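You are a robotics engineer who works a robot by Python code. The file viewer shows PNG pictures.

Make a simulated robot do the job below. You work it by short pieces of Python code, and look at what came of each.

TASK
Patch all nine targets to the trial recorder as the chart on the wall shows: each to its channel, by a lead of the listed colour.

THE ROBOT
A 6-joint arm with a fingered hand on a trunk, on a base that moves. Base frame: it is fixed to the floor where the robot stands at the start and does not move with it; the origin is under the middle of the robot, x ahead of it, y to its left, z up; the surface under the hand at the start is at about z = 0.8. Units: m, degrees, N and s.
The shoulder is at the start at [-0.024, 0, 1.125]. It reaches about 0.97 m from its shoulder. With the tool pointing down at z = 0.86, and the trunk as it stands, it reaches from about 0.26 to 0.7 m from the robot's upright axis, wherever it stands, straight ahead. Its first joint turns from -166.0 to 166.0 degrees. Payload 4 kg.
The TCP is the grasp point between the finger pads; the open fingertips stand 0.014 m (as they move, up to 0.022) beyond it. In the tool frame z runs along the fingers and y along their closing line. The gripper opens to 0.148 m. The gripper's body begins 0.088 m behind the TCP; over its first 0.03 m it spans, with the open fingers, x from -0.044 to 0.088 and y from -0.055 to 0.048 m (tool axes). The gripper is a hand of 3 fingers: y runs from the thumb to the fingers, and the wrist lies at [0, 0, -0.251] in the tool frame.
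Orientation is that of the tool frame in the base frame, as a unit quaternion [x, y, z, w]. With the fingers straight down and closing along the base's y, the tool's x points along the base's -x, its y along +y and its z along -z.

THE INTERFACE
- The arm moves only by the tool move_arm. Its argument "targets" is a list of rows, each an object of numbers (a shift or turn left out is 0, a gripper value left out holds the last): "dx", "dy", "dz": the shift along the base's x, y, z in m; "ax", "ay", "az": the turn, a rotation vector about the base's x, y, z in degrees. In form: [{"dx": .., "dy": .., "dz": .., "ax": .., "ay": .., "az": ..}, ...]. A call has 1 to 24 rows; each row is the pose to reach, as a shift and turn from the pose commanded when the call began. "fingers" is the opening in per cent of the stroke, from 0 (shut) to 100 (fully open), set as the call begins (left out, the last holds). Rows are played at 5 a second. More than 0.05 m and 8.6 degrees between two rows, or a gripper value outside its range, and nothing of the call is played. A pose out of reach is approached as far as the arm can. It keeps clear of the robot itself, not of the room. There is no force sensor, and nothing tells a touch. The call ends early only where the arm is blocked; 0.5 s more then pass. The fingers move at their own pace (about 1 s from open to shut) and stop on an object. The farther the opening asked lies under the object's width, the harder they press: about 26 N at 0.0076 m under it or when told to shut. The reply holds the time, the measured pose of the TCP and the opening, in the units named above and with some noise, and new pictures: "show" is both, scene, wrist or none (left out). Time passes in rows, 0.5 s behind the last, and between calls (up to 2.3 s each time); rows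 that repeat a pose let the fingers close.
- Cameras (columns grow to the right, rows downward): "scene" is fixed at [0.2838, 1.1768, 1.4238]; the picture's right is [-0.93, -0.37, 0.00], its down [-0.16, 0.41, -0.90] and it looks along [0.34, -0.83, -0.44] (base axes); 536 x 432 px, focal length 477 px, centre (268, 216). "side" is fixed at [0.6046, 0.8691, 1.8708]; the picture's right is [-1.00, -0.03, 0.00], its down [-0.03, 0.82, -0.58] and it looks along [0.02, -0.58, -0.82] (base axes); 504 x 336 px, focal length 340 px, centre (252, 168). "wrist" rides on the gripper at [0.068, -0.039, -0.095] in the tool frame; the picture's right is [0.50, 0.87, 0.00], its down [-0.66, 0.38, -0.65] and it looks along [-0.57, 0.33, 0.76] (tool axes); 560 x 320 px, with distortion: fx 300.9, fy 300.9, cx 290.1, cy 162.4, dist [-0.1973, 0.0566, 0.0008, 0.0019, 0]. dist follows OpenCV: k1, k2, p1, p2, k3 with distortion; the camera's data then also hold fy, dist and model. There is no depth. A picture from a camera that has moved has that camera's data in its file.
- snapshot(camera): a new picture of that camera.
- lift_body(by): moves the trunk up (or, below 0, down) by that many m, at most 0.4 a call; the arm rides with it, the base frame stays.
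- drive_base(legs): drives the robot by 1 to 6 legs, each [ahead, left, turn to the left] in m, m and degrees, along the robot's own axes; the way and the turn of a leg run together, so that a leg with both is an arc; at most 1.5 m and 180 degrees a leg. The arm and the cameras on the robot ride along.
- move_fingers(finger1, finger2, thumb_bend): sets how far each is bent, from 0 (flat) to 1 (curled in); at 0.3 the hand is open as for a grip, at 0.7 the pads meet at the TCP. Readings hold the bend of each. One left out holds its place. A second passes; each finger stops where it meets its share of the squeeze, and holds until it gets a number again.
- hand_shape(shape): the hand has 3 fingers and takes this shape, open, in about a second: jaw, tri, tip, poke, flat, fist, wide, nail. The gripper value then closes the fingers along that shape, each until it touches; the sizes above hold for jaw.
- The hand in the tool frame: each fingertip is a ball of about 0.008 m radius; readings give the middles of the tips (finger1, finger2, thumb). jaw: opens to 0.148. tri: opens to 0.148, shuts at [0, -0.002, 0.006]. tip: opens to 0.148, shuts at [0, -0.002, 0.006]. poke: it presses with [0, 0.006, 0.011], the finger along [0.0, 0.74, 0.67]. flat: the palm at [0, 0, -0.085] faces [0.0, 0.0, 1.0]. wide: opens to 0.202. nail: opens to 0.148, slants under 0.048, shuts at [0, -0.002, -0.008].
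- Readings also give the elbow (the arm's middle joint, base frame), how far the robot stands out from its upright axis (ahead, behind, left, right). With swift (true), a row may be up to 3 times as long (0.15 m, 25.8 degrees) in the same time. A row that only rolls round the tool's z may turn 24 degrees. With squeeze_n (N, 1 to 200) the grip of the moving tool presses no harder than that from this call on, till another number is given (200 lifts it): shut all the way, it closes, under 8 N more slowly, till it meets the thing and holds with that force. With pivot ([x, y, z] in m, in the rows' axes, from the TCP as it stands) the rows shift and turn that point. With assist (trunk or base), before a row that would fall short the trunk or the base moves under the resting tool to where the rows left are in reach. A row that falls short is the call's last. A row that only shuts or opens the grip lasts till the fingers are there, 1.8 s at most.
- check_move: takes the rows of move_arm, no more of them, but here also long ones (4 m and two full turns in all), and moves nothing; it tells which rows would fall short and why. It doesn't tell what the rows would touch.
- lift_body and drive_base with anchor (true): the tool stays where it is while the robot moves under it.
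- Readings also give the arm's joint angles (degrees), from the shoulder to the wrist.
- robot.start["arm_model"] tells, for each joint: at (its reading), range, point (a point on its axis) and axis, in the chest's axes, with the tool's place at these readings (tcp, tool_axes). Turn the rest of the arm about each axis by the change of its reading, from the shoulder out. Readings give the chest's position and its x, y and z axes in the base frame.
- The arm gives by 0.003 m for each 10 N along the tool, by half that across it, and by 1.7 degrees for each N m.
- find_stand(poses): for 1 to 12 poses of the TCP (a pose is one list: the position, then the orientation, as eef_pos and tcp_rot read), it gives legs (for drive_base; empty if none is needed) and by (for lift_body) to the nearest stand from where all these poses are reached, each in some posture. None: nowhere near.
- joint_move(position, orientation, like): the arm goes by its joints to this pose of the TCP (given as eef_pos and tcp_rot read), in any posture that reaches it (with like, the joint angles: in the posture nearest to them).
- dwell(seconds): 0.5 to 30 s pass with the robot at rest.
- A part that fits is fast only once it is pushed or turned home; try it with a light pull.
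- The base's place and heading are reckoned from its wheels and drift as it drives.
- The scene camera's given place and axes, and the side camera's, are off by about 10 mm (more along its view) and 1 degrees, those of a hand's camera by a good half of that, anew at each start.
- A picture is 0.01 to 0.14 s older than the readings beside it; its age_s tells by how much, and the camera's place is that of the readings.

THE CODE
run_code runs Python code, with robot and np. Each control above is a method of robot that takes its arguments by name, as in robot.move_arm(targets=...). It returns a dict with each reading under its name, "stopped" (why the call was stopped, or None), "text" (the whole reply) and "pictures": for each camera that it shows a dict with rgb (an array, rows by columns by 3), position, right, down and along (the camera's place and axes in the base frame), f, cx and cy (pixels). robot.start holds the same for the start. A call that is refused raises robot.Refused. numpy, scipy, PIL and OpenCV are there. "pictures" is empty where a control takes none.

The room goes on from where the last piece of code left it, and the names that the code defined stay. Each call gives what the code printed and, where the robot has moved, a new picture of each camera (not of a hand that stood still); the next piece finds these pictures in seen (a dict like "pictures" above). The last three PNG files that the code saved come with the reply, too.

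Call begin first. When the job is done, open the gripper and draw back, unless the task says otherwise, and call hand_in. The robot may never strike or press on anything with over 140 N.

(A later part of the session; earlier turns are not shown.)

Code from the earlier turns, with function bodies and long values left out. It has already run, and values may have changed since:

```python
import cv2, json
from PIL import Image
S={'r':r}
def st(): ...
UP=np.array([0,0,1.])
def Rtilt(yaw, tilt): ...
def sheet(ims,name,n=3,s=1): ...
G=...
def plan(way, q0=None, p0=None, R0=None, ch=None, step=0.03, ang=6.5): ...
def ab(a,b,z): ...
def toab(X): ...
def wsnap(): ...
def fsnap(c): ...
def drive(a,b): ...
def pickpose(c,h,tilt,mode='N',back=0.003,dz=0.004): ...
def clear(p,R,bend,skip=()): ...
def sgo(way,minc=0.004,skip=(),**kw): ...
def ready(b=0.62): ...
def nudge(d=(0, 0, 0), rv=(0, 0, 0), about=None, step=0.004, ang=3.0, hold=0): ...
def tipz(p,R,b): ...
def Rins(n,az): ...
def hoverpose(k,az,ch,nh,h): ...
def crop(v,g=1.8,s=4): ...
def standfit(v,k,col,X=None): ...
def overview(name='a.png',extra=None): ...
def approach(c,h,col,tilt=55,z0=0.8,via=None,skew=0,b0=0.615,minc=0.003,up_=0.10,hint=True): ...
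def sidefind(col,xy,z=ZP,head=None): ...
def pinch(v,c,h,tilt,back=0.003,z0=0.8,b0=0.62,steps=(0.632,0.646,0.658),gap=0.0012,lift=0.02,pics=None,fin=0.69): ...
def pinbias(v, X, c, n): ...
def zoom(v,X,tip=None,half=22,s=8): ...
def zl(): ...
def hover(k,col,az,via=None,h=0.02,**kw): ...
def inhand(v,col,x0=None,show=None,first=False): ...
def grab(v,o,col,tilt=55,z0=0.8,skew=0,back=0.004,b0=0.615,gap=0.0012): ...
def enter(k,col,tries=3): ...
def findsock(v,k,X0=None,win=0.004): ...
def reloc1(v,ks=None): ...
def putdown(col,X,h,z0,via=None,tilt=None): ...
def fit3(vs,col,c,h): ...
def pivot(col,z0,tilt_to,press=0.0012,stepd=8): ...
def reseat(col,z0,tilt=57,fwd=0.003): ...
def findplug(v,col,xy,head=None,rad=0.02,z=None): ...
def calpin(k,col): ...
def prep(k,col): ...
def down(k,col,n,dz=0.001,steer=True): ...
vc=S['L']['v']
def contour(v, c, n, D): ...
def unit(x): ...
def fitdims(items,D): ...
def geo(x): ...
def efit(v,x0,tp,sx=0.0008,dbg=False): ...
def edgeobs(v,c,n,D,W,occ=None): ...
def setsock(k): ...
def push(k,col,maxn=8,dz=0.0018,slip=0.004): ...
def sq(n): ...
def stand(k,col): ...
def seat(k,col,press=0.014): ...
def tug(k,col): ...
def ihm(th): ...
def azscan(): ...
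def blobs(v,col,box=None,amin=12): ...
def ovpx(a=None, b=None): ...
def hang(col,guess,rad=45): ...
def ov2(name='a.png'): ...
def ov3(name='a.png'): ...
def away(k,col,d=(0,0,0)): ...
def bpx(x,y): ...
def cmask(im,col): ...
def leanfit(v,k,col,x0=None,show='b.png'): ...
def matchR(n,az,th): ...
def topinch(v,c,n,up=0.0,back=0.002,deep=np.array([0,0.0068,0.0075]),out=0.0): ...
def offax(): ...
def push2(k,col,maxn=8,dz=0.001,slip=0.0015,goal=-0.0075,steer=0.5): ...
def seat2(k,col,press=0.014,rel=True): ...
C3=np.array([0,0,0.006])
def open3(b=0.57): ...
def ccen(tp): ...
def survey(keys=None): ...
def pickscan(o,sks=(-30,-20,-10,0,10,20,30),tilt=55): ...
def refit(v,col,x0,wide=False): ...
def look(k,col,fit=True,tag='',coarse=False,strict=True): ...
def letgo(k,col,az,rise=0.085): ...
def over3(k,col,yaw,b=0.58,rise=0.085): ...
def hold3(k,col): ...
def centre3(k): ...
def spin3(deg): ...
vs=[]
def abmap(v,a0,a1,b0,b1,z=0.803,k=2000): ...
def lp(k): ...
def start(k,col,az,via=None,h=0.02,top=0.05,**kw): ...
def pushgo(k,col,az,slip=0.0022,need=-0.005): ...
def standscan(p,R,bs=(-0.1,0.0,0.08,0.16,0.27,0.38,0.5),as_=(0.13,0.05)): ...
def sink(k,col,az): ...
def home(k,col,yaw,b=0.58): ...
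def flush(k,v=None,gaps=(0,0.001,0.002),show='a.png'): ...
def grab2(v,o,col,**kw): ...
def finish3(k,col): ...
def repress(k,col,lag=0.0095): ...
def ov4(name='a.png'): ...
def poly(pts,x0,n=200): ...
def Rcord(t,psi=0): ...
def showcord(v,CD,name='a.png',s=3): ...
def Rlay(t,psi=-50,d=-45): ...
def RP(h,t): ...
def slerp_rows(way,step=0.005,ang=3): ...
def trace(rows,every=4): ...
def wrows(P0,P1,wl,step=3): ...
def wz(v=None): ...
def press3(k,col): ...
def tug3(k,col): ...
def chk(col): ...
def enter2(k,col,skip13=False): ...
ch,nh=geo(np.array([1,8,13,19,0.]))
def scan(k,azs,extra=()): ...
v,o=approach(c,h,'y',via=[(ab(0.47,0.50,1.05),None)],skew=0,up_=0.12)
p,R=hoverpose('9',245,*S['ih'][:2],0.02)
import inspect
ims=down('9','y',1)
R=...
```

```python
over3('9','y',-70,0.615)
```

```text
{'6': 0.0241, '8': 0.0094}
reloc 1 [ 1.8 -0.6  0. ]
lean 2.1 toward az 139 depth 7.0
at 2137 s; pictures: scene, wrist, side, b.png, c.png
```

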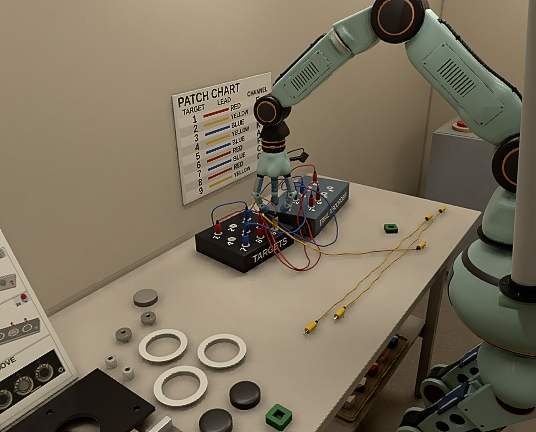

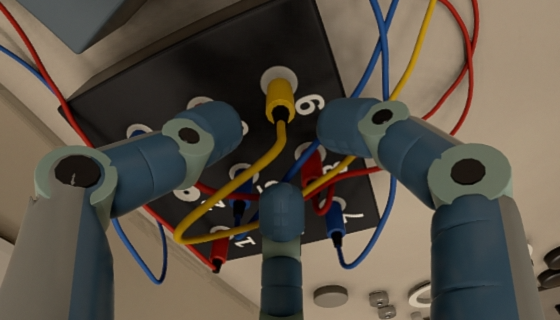

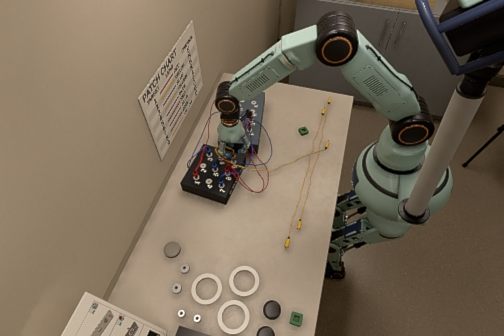

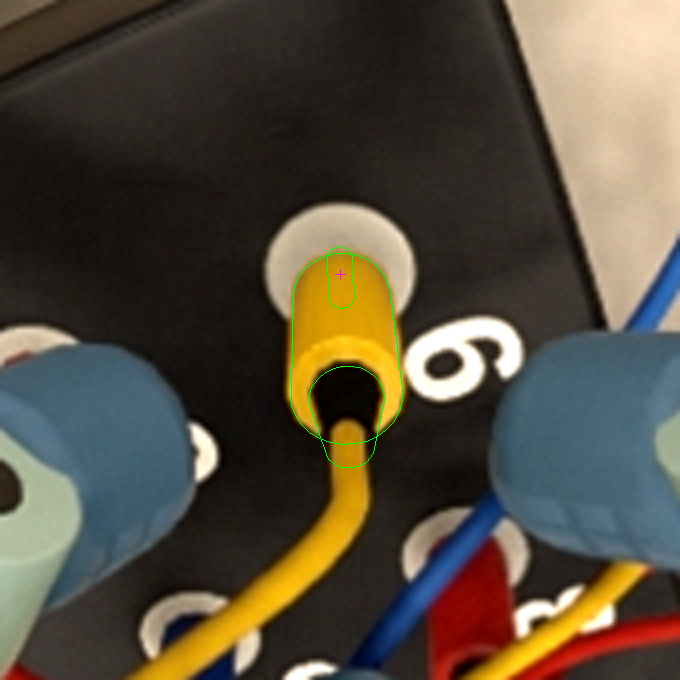

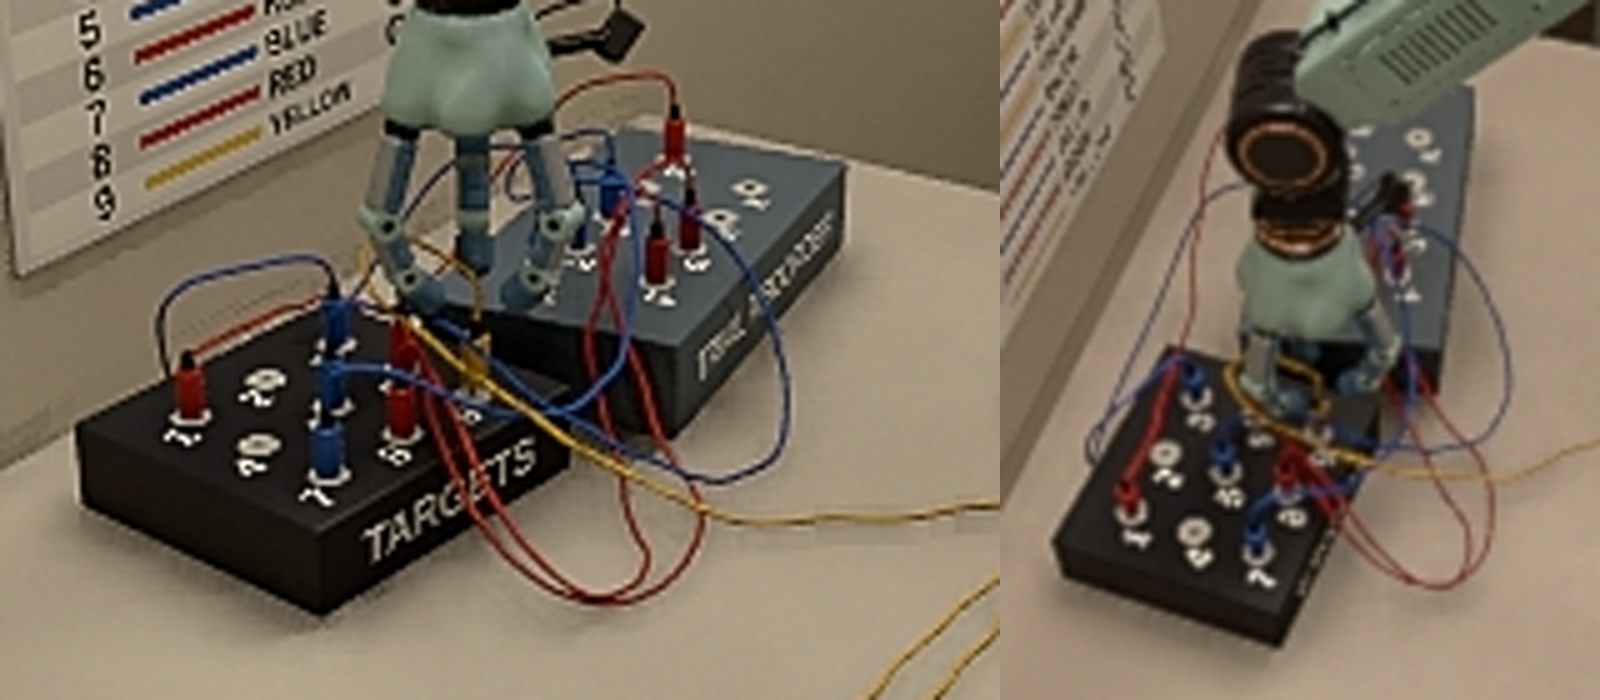

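```python
hold3('9','y')
```

```text
[0.67, 0.69, 0.7] [[0.0102, 0.0052, 0.0082], [-0.0082, 0.0056, 0.0074], [0.0005, -0.0084, 0.0071]]
hold at [-2.3  2.5 41.5]
at 2144 s; pictures: scene, wrist, side
```

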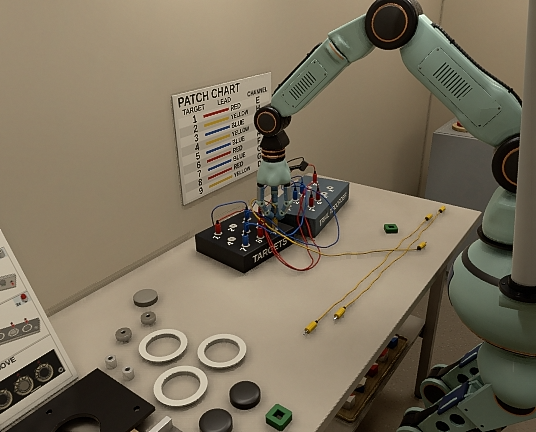

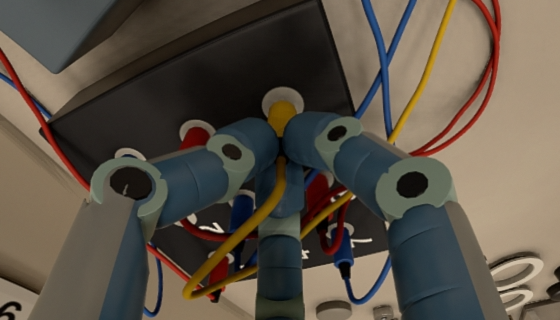

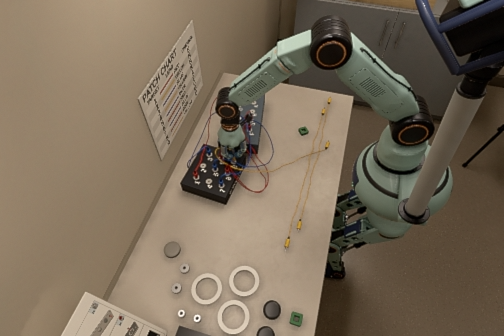

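```python
finish3('9','y')
```

```text
moved [2.9, 4.5, 5.6, 10.1, 9.3, 9.6, 11.1] tips end at 30.4
[0.68, 0.69, 0.7] [[0.0089, 0.0055, 0.0056], [-0.009, 0.006, 0.0057], [-0.0006, -0.0079, 0.0053]]
gap 0.00075
tug clearance {'tbox': 0.0143, '6': 0.0233, '8': 0.0098, '5': 0.024}
[0.66, 0.66, 0.67] [[0.0121, 0.0071, 0.0059], [-0.0135, 0.0074, 0.0067], [0.0, -0.0146, 0.006]]
[0.67, 0.66, 0.68] [[0.0121, 0.0071, 0.0059], [-0.0128, 0.007, 0.0076], [-0.0005, -0.0135, 0.0072]]
gap after pull 0.001
placed {'1': 'r', 'E': 'r', 'B': 'b', '3': 'b', 'F': 'r', '6': 'r', 'G': 'r', '8': 'r', 'A': 'b', '5': 'b', 'C': 'b', '7': 'b', '9': 'y'}
at 2167 s; pictures: scene, wrist, side, b.png, a.png, c.png
```

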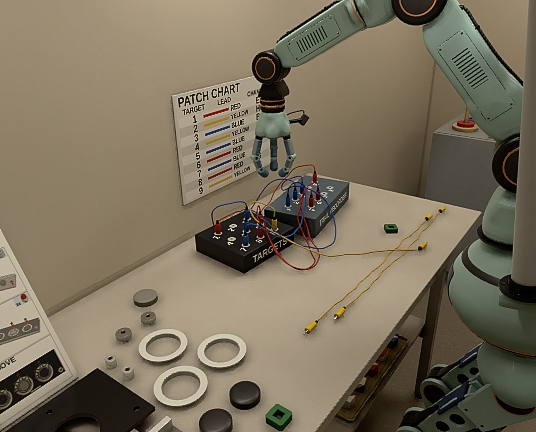

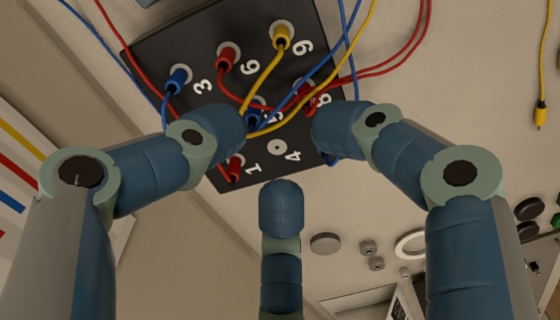

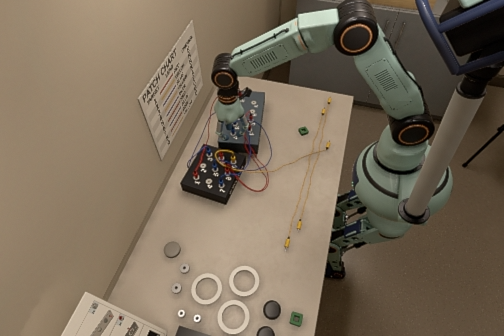

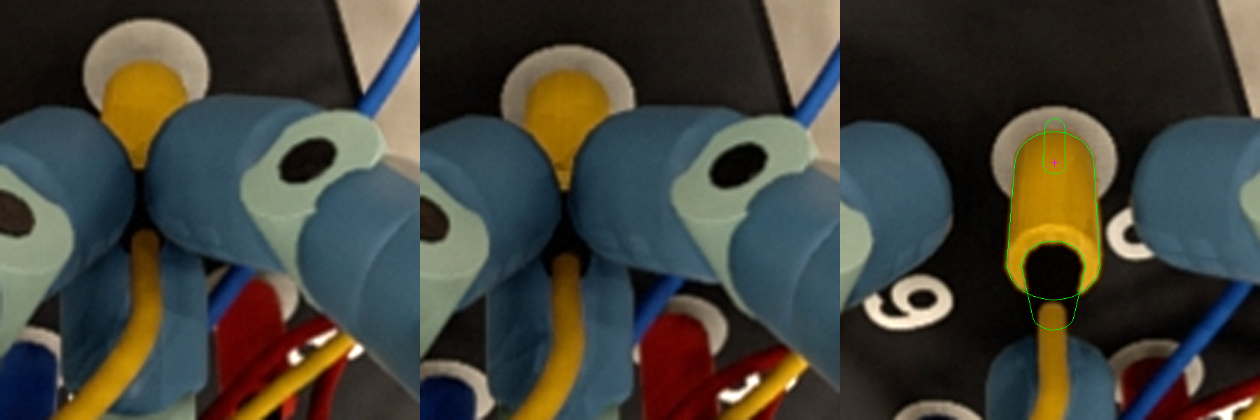

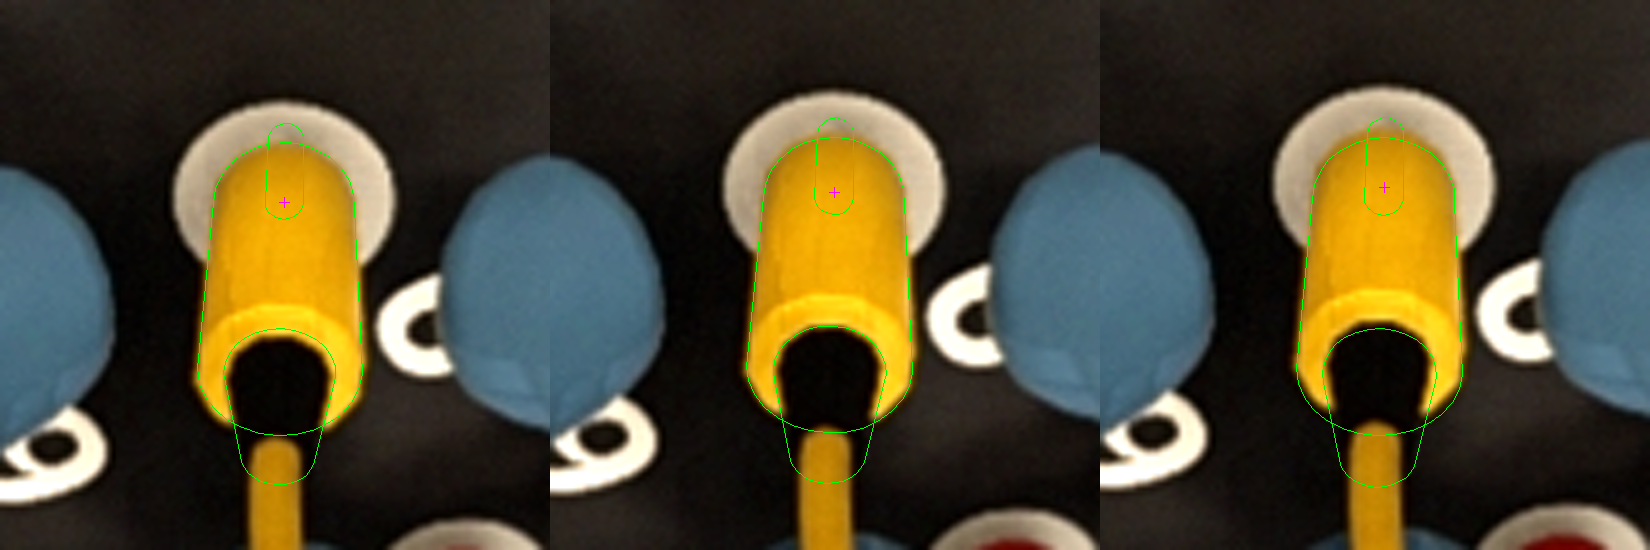

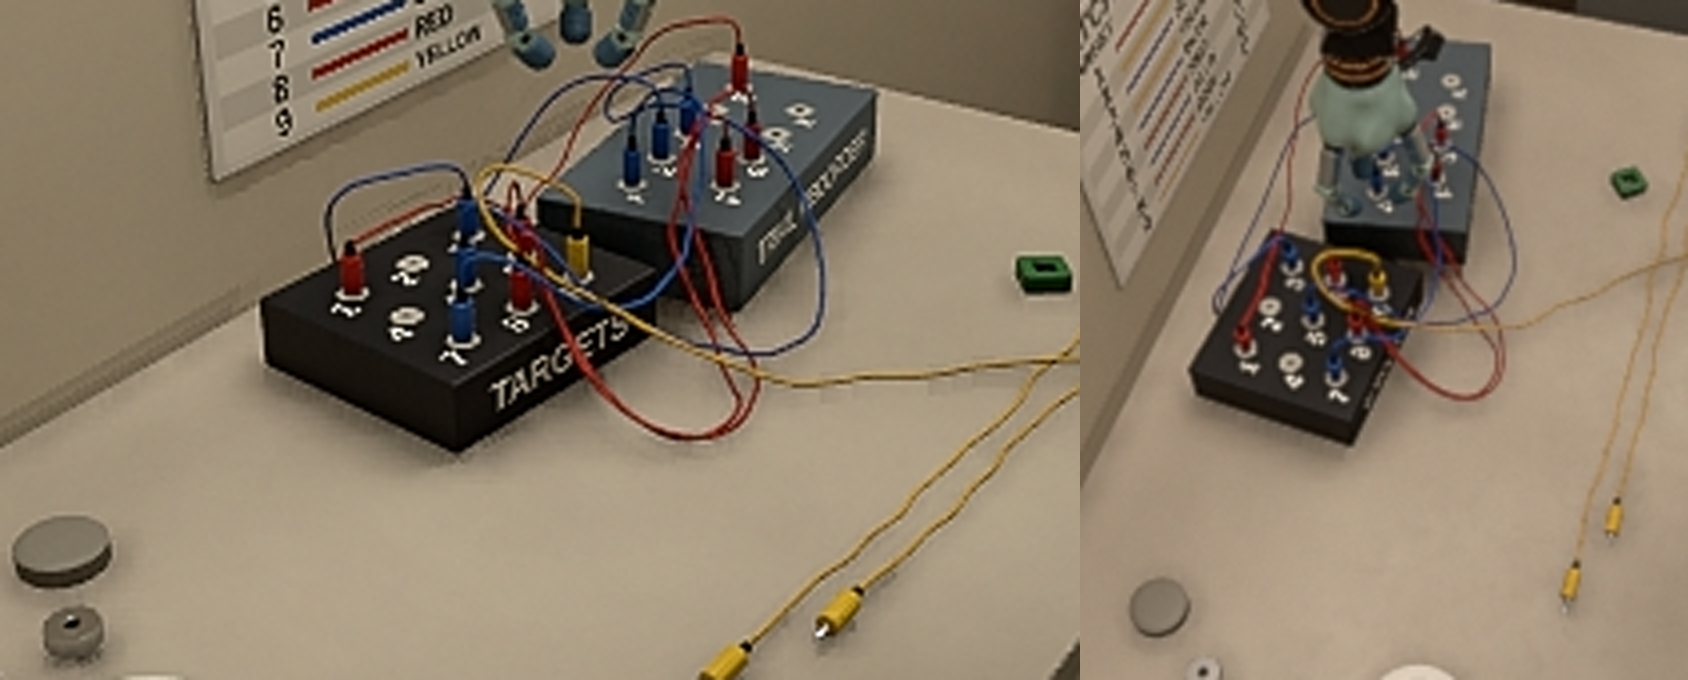

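```python
sgo([(ab(0.62,0.2,1.10),Rtilt(-20,0)),(ab(0.62,0.2,1.10),Rtilt(100,0))]); ready(0.615)
o=sidefind('y',ab(0.33,0.09,0)[:2]); print(o,toab(o[0]))
vs=fsnap('side'); vc=fsnap('scene')
sheet([abmap(vs,0.25,0.6,-0.15,0.3),abmap(vc,0.25,0.6,-0.15,0.3)],'a.png',2,0.9)
p,R=pickpose(o[0],o[1],55,dz=0.007); standscan(p,R,bs=(-0.1,0.0,0.1,0.19,0.27,0.35,0.45)); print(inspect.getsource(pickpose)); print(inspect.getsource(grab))
```

```text
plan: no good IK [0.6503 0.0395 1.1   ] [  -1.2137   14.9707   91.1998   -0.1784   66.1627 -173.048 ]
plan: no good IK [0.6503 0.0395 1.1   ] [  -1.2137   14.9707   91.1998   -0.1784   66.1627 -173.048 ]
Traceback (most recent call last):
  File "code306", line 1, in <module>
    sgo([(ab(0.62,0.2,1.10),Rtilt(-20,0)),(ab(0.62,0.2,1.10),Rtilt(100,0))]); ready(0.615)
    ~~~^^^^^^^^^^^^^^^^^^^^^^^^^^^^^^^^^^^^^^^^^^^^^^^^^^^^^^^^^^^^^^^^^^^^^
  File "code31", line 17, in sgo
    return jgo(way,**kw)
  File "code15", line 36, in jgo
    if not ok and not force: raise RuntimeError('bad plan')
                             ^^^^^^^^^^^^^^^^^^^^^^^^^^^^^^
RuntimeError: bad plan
at 2167 s; pictures: none, as the robot has not moved
```

```python
sgo([(ab(0.62,0.2,1.10),Rtilt(-160,0)),(ab(0.62,0.2,1.10),Rtilt(100,0))]); ready(0.615)
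o=sidefind('y',ab(0.33,0.09,0)[:2]); print(o,toab(o[0]))
vs=fsnap('side'); vc=fsnap('scene')
sheet([abmap(vs,0.25,0.6,-0.15,0.3),abmap(vc,0.25,0.6,-0.15,0.3)],'a.png',2,0.9)
p,R=pickpose(o[0],o[1],55,dz=0.007); standscan(p,R,bs=(-0.1,0.0,0.1,0.19,0.27,0.35,0.45))
```

```text
(array([ 0.3273, -0.002 ,  0.806 ]), np.float64(65.3873119212962)) [0.3175 0.0795 0.806 ]
a 0.13 b-0.10 [  7  54 154 114  64]X b0.00 [ 33  51 149  87  53]X b0.10 [ 49  50 139  61  52] b0.19 [ 58  50 126  46  59] b0.27 [ 64  53 113  37  67] b0.35 [68 58 98 32 77] b0.45 [71 67 74 28 91]
a 0.05 b-0.10 [  5  48 143 107  59] b0.00 [ 24  48 139  85  56] b0.10 [ 39  48 130  65  58] b0.19 [ 49  51 118  51  63] b0.27 [ 55  54 106  43  71] b0.35 [60 60 90 37 80] b0.45 [65 70 65 33 94]
at 2177 s; pictures: scene, wrist, side, a.png
```

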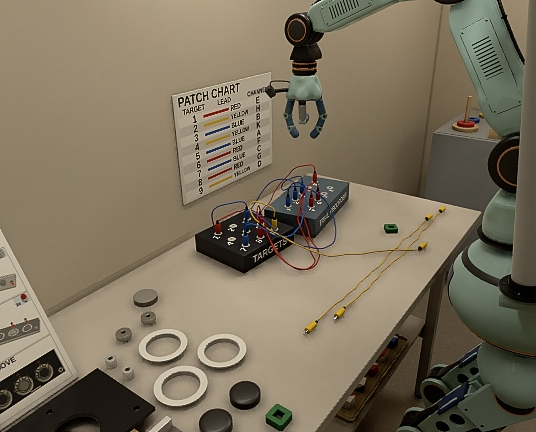

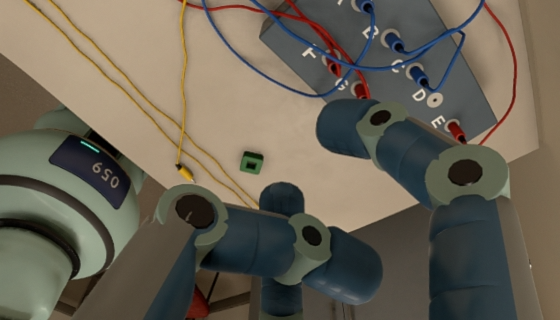

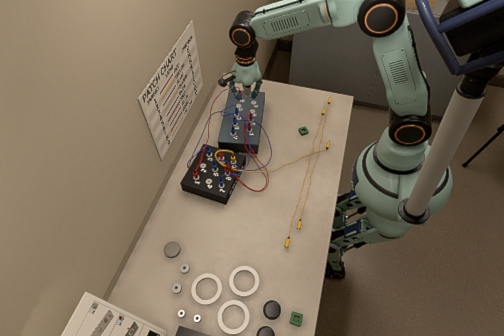

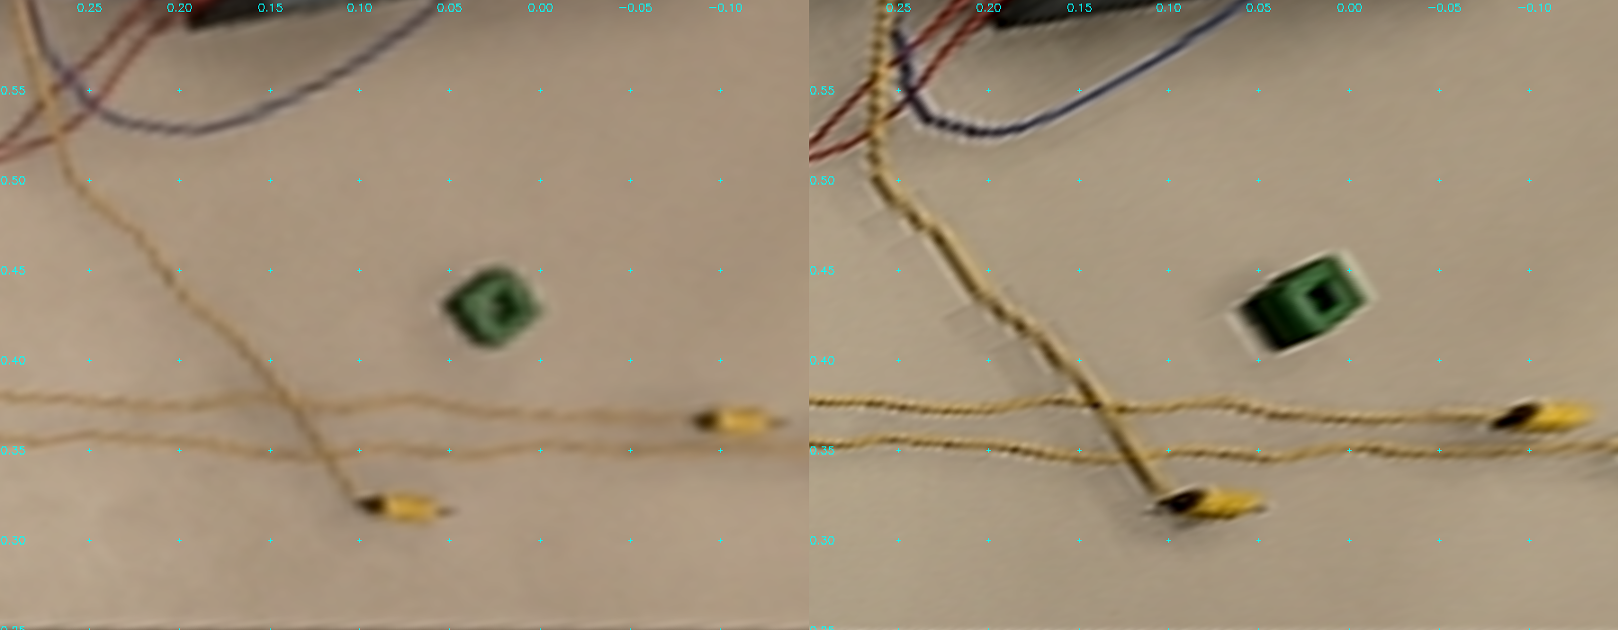

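```python
o=sidefind('y',ab(0.318,0.074,0)[:2],head=-108); print(o,toab(o[0]))
p,R=pickpose(o[0],o[1],55,dz=0.007); standscan(p,R,bs=(0.1,0.19,0.27,0.35,0.45),as_=(0.125,))
o0=o
drive(0.125,0.33); reloc1(wsnap()); pickscan(o0,(-10,0,10))
```

```text
(array([0.3284, 0.0029, 0.806 ]), np.float64(-101.22474388072308)) [0.3174 0.0845 0.806 ]
a 0.125 b0.10 [-41  49 139 -63  52] b0.19 [-25  50 147 -85  53]X b0.27 [  -6   51  150 -105   59]X b0.35 [  14   51  149 -122   65]X b0.45 [  35   49  143 -138   64]
drive [[-0.010499788484407338, 0.13919808188298904, 0]] None (array([0.1224, 0.3307]), np.float64(-14.442448612459653))
-10 [   8.   48.  145. -105.   57.   25.] True {}
0 [   8.   51.  150. -118.   64.   31.] False {}
10 [  12.   54.  154. -131.   74.   35.] False {}
at 2179 s; pictures: scene, wrist, side
```

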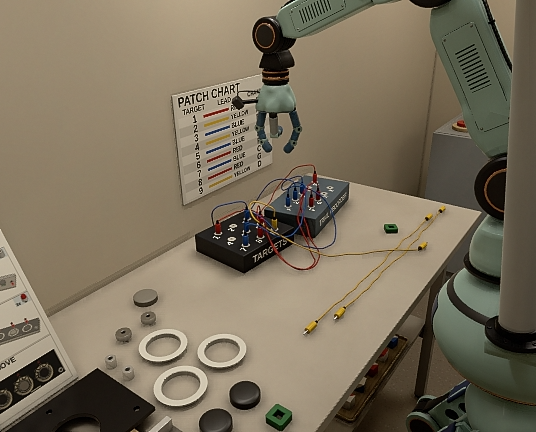

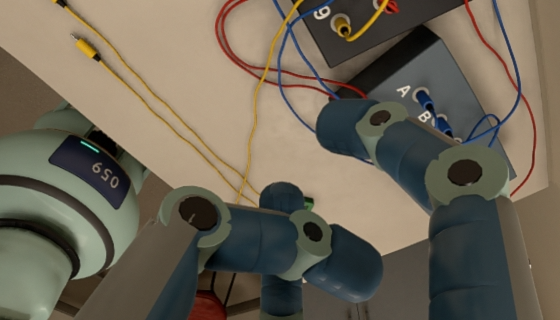

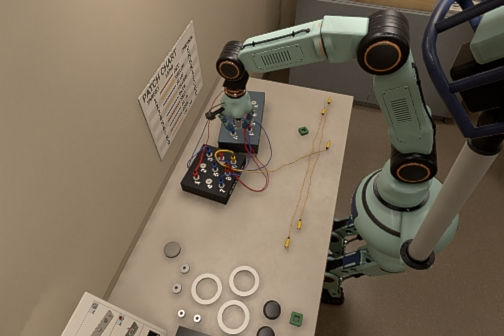

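```python
p,R=pickpose(o0[0],-105,55,dz=0.007); standscan(p,R,bs=(0.0,0.05,0.1,0.14,0.4,0.45,0.5),as_=(0.13,0.08))
p,R=pickpose(o0[0],-105,55,dz=0.13); standscan(p,R,bs=(0.0,0.05,0.1,0.14,0.4,0.45,0.5),as_=(0.13,0.08))
for az in (215,228,240):
    p,R=hoverpose('D',az,ch,nh,0.0); standscan(p,R,bs=(0.0,0.05,0.1,0.14,0.2,0.4,0.45),as_=(0.13,0.08))
```

```text
a 0.13 b0.00 [-52  50 126 -41  59] b0.05 [-47  49 132 -48  55] b0.10 [-40  49 138 -58  52] b0.14 [-34  49 142 -68  51] b0.40 [  24   49  146 -126   64]X b0.45 [  33   49  142 -133   63] b0.50 [  41   49  137 -139   60]
a 0.08 b0.00 [-47  50 120 -44  62] b0.05 [-41  49 126 -51  58] b0.10 [-35  48 132 -59  56] b0.14 [-29  47 135 -67  54] b0.40 [  20   47  139 -119   58] b0.45 [  28   47  136 -125   57] b0.50 [  36   48  131 -130   55]
a 0.13 b0.00 [-54  29 131 -35  71] b0.05 [-49  27 138 -40  66] b0.10 [-43  24 145 -47  62] b0.14 [-36  23 149 -54  60]X b0.40 [  25   21  154 -117   53]X b0.45 [  35   23  149 -125   50]X b0.50 [  43   25  144 -131   47]
a 0.08 b0.00 [-48  31 126 -39  73] b0.05 [-43  28 132 -44  69] b0.10 [-37  26 138 -50  65] b0.14 [-31  24 142 -57  62] b0.40 [  21   22  146 -108   51]X b0.45 [  30   24  142 -115   48] b0.50 [  37   26  137 -121   45]
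a 0.13 b0.00 [ 12  37 102  73  36] b0.05 [18 39 99 68 40] b0.10 [23 41 95 64 44] b0.14 [27 43 91 61 47] b0.20 [32 47 83 56 53] b0.40 [46 73 30 44 80] b0.45 [48 87  1 42 92]X
a 0.08 b0.00 [11 42 90 65 38] b0.05 [16 44 87 62 42] b0.10 [21 46 83 59 46] b0.14 [25 48 79 56 50] b0.20 [29 52 70 53 55] b0.40 [43 87 -2 42 90]X b0.45 [46 89 -5 41 92]X
a 0.13 b0.00 [14 41 94 60 46] b0.05 [19 43 90 57 50] b0.10 [24 45 85 54 54] b0.14 [27 47 81 52 58] b0.20 [32 52 72 48 64] b0.40 [45 84  5 41 96]X b0.45 [48 86  2 39 99]X
a 0.08 b0.00 [13 47 81 55 49] b0.05 [17 49 77 53 53] b0.10 [22 51 72 51 57] b0.14 [25 54 67 49 61] b0.20 [30 59 57 46 68] b0.40 [42 87 -1 40 97]X b0.45 [45 89 -4 39 99]X
a 0.13 b0.00 [14 45 85 51 55] b0.05 [19 47 81 49 59] b0.10 [23 50 76 47 63] b0.14 [27 52 70 45 67] b0.20 [31 57 60 42 74] b0.40 [ 44  84   6  37 102]X b0.45 [ 47  86   2  35 105]X
a 0.08 b0.00 [13 52 71 48 59] b0.05 [18 54 66 46 64] b0.10 [22 57 60 44 68] b0.14 [25 60 53 43 73] b0.20 [29 67 38 41 81] b0.40 [ 42  86   0  36 103]X b0.45 [ 44  88  -3  35 105]X
at 2179 s; pictures: none, as the robot has not moved
```

```python
drive(0.11,0.06); v=wsnap(); reloc1(v); pickscan(o0,(-10,0,10)); st()
way=[(ab(0.55,0.06,1.08),Rtilt(100,0)),(ab(0.42,0.08,1.05),RP(-105,30))]
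rows,ok,q=plan(way); print(ok,q)
```

```text
drive [[-0.012180281582876444, -0.2707530246215941, 0]] None (array([0.111 , 0.0506]), np.float64(-14.442448612459653))
reloc 1 [-1.3  3.   0. ]
-10 [-41.  48. 129. -46.  56.   7.] True {}
0 [-45.  49. 133. -54.  55.  11.] True {}
10 [-49.  49. 137. -63.  54.  16.] True {}
pos [0.5952, -0.0916, 1.1002] q [-1.2, 15.1, 0.0, 91.1, -0.4, 66.4, 66.5] w 0.0366 [0.61, 0.61, 1.0] [[0.021, 0.0121, 0.0061], [-0.0212, 0.0122, 0.0062], [-0.0003, 0.0285, -0.0382]] base [0.1187, 0.02, -14.7] t 2182.7
True [-25.5327   2.0931 126.628  -33.9195  63.4234 -43.1023]
at 2183 s; pictures: scene, wrist, side
```

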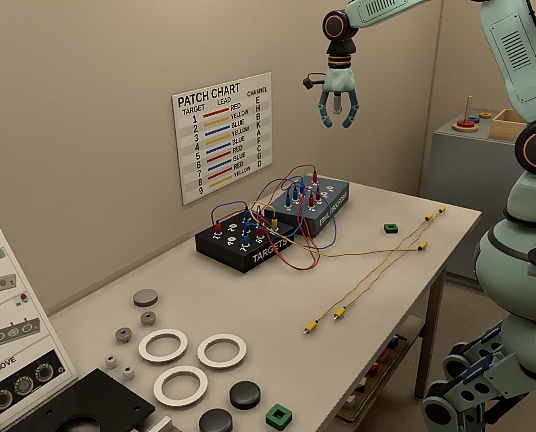

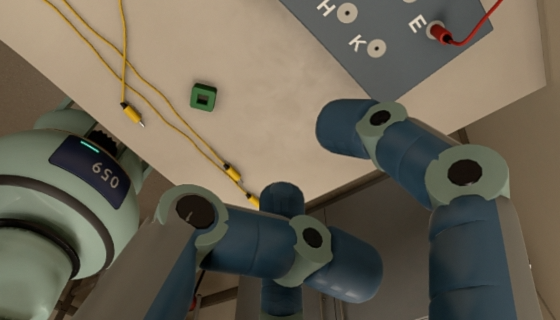

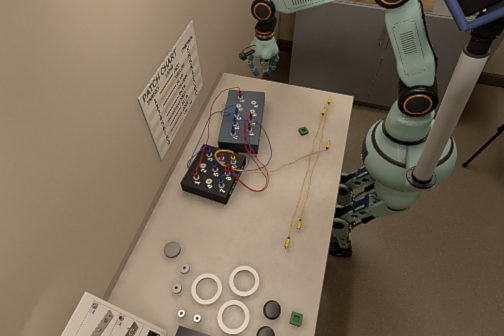

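```python
o=findplug(v,'y',o0[0],-105); print(o,toab(o[0]))
v,o=approach(o[0],o[1],'y',via=[(ab(0.42,0.08,1.05),RP(-105,30))],skew=0,up_=0.12)
```

```text
(array([ 0.3312, -0.0026,  0.8065]), np.float64(-112.12076546170273)) [0.3215 0.0798 0.8065]
pos [0.3314, -0.0037, 0.8308] q [-39.6, 46.8, 0.0, 129.1, -46.3, 57.0, 5.8] w 0.0364 [0.61, 0.61, 1.0] [[0.021, 0.0121, 0.0061], [-0.0212, 0.0122, 0.0062], [-0.0003, 0.0285, -0.0382]] base [0.1187, 0.0198, -14.7] t 2191.4
plug (array([ 0.3271, -0.0008,  0.806 ]), np.float64(-110.35070582916487)) {'table': -0.0021}
at 2191 s; pictures: scene, wrist, side, b.png
```

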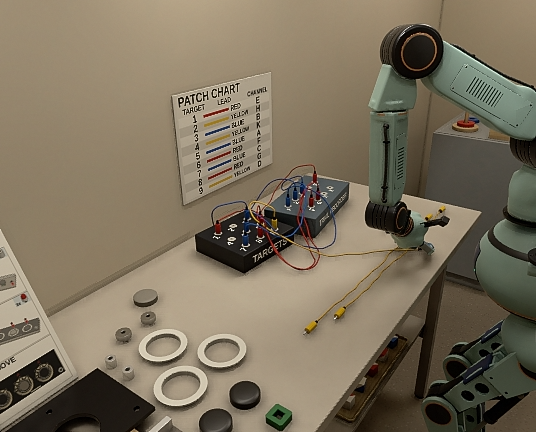

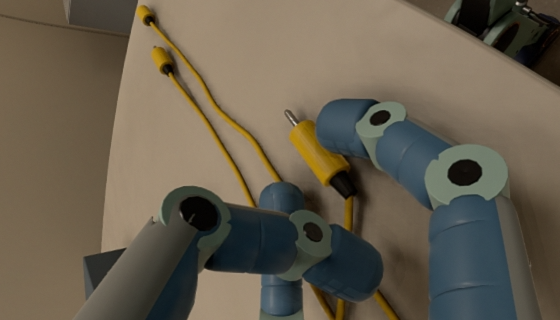

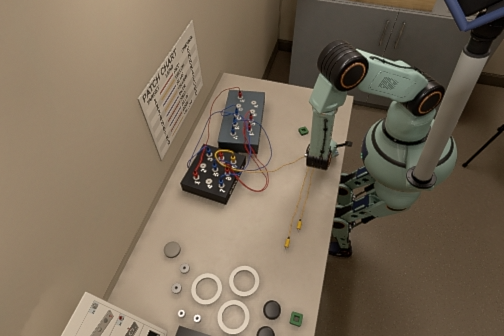

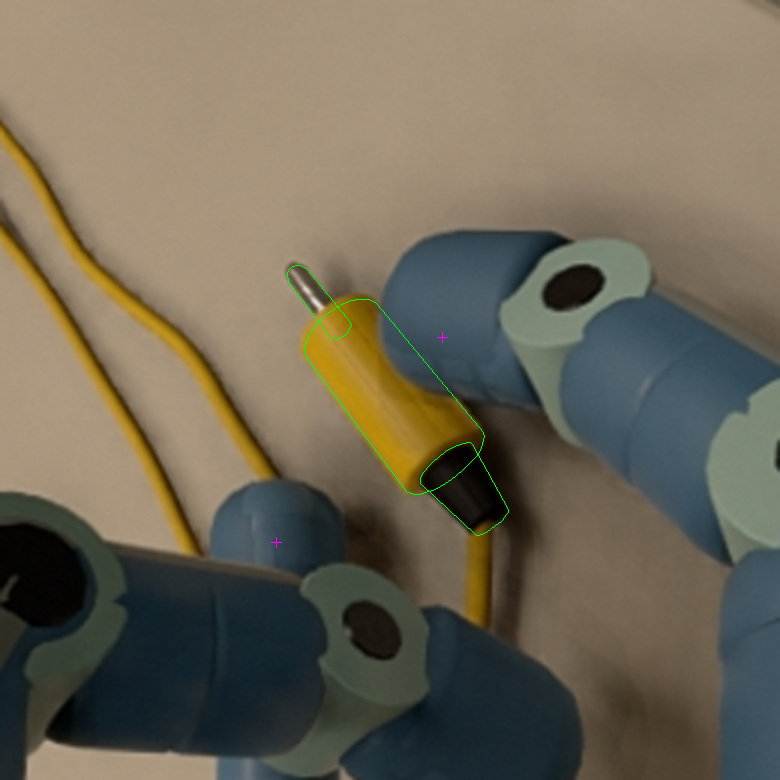

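```python
ok=grab2(v,o,'y',skew=0,back=0.002,gap=0.0,b0=0.63); print(offax())
```

```text
[[ 22.2  10.7   6.5 -21.6   9.9   5.9]
 [ 18.   10.2   6.1 -19.7   8.7   5.3]
 [ 15.7   8.6   6.  -17.    7.8   5.8]
 [ 12.4   8.3   7.3 -14.7   6.9   5.7]
 [ 13.1   6.3   8.2 -12.5   6.9   8.2]
 [ 12.5   7.9   7.7 -13.1   9.6   9.6]]
in hand [-0.0004  0.0093  0.0131] [36.   2.5] tips along -0.0033 off axis 0.0031 sep 0.0257
True [-0.0003  0.0093  0.0134] [36.1804  0.7675] {'sd': np.float64(0.000538198441313175), 'n': 30, 'tot': 43}
(np.float64(3.3), np.float64(3.5), np.float64(25.7))
at 2201 s; pictures: scene, wrist, side, a.png, b.png
```

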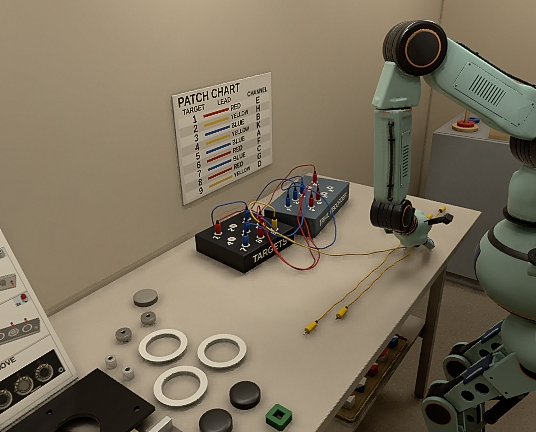

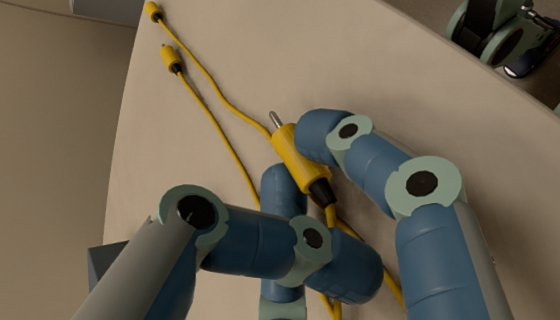

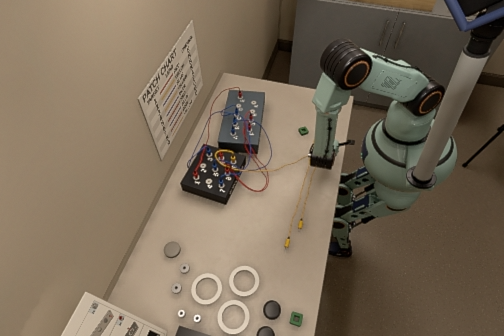

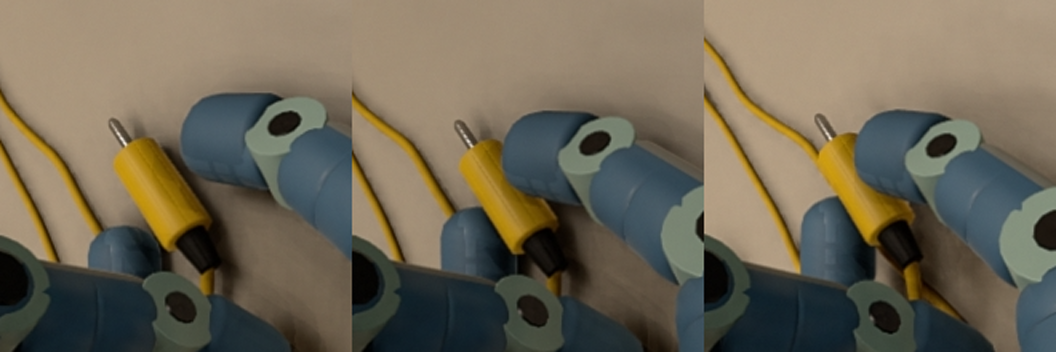

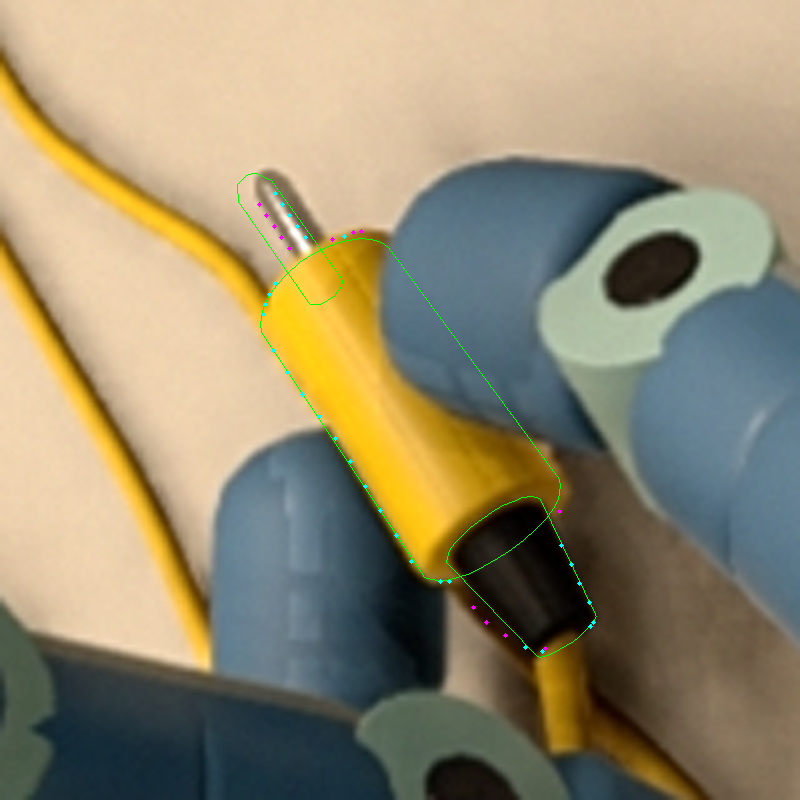

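```python
nudge(UP*0.04+ab(0.01,0.01,0),step=0.008); v=chk('y')
Image.fromarray(S['dbg']).save('b.png')
```

```text
grip [ 0.6  9.2 12.6] [33.7  0.9] 41 44 [2.5, 3.0, 25.7]
at 2203 s; pictures: scene, wrist, side, b.png
```

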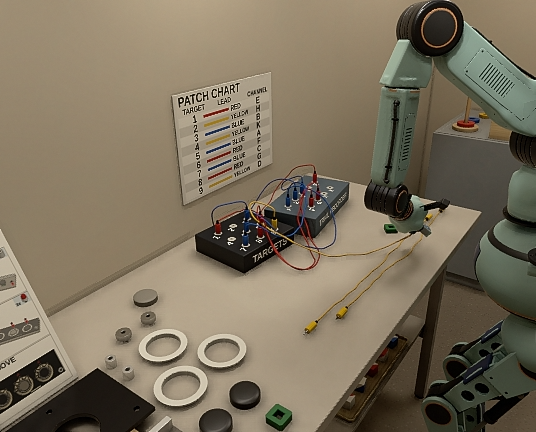

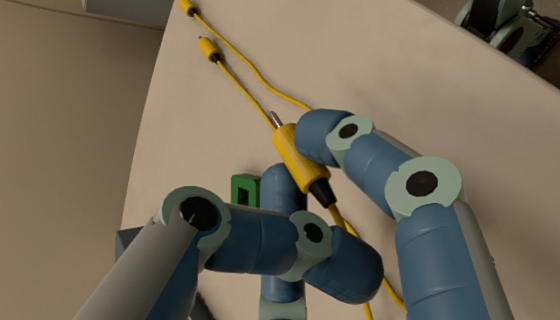

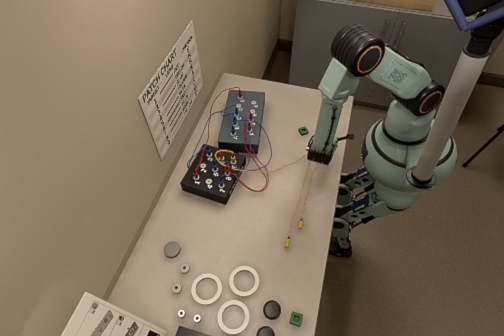

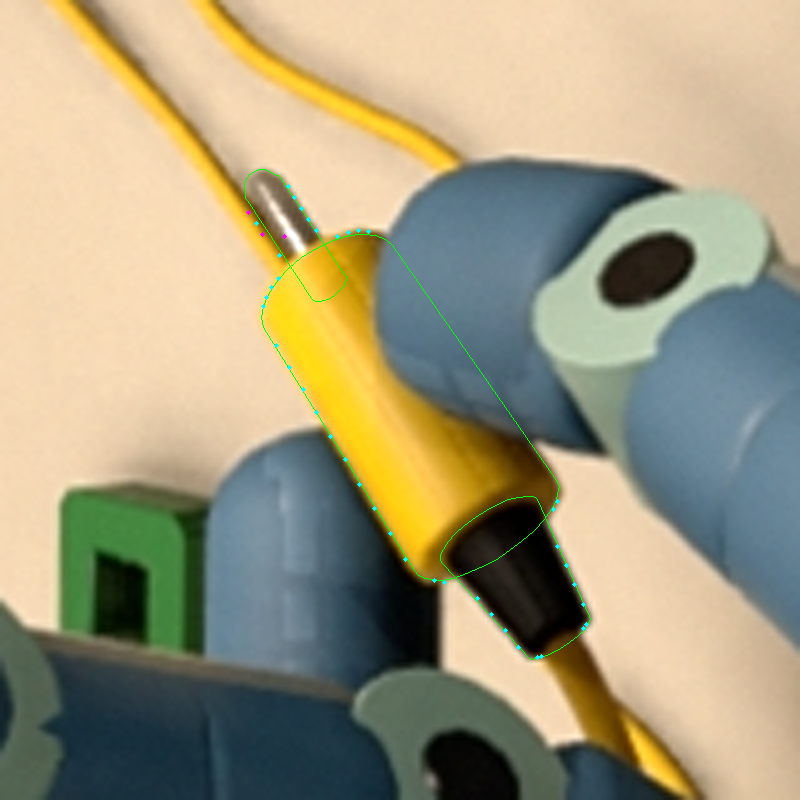

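```python
n_=S['ih'][1]
sgo([(ab(0.40,0.12,0.97),RP(-110,45))],step=0.015,ang=4); chk('y')
sgo([(ab(0.52,0.16,1.08),RP(-115,10))],step=0.015,ang=4); chk('y')
sgo([(ab(0.66,0.17,1.13),Rins(S['ih'][1],235))],step=0.015,ang=4); chk('y'); st(); ov3('c.png')
```

```text
grip [ 1.   9.1 12.2] [33.6  1.3] 44 44 [2.3, 2.8, 25.7]
off by [ 0.0015 -0.0024 -0.0013] 0.2
grip [ 0.7  9.2 12.6] [34.6  1.5] 41 44 [2.6, 3.0, 25.7]
off by [-0.0017  0.0033  0.0012] 0.3
grip [ 0.4  9.6 13.2] [36.8  2.8] 41 43 [3.4, 3.2, 25.7]
pos [0.6796, -0.0031, 1.1308] q [2.0, 16.9, 0.0, 90.5, 39.2, 59.0, -93.2] w 0.0378 [0.66, 0.65, 1.0] [[0.0125, 0.0079, 0.0077], [-0.0131, 0.0096, 0.0096], [-0.0001, 0.0292, -0.0393]] base [0.1187, 0.0198, -14.7] t 2210.7
at 2211 s; pictures: scene, wrist, side, c.png
```

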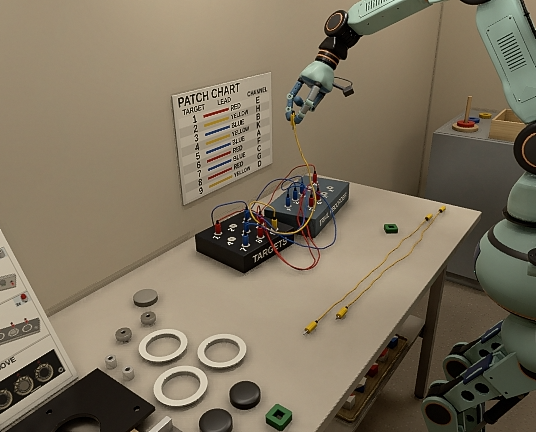

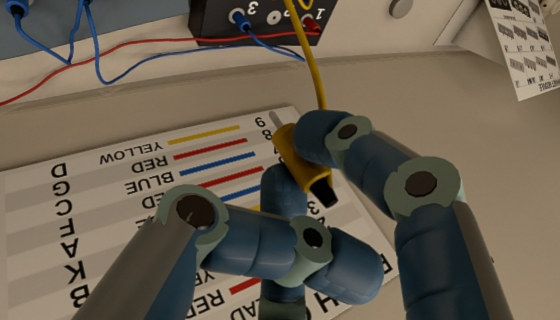

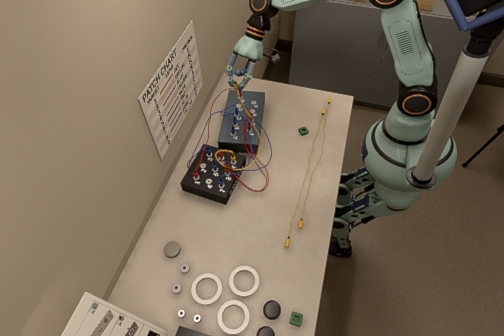

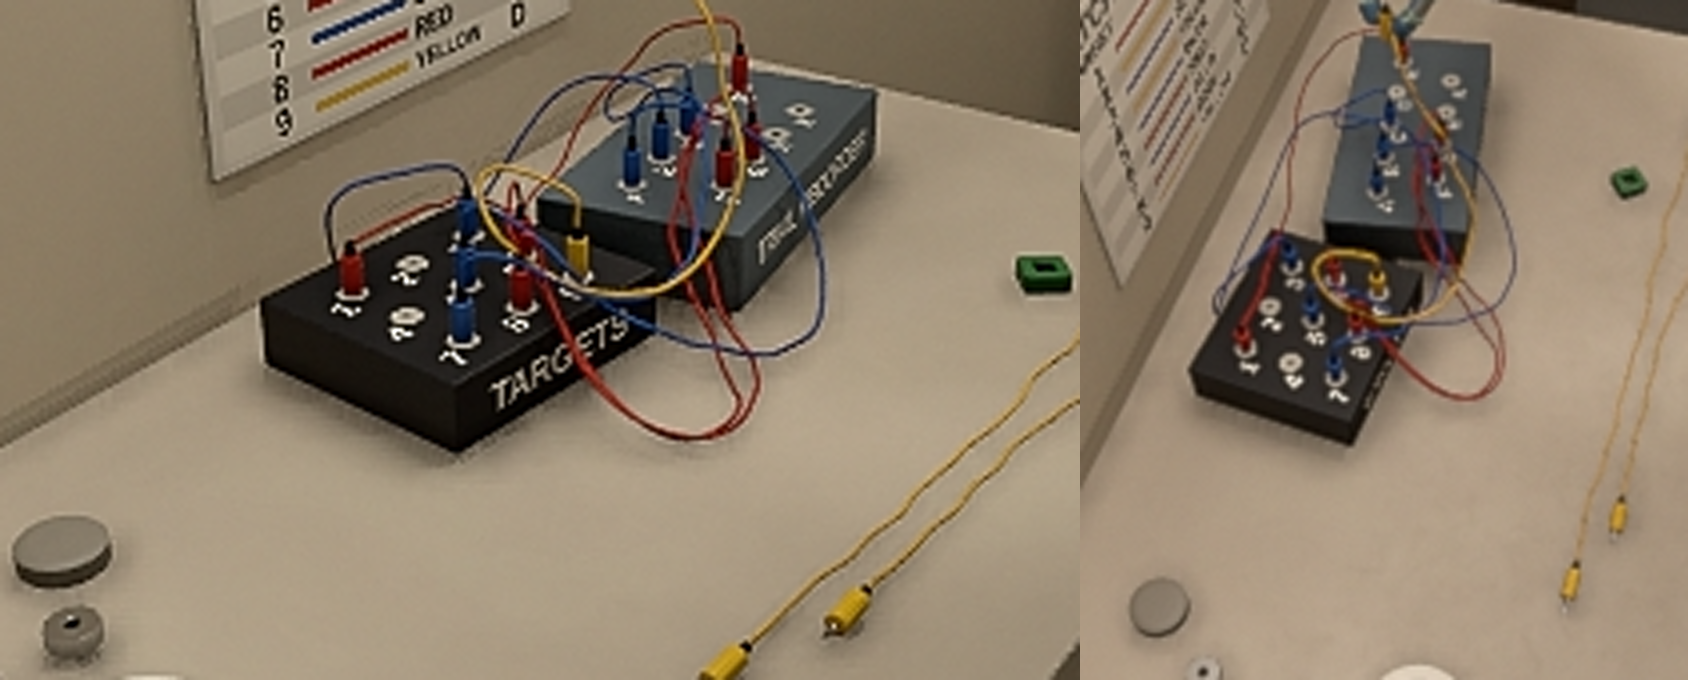

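```python
a=fsnap('scene')['rgb'][70:190,250:350]; b=fsnap('side')['rgb'][40:140,200:285]; w=wsnap()['rgb'][60:260,240:410]
sheet([cv2.resize(x,(600,720),interpolation=cv2.INTER_CUBIC) for x in (a,b,w)],'a.png',3,1)
```

```text
at 2211 s; pictures: a.png
```

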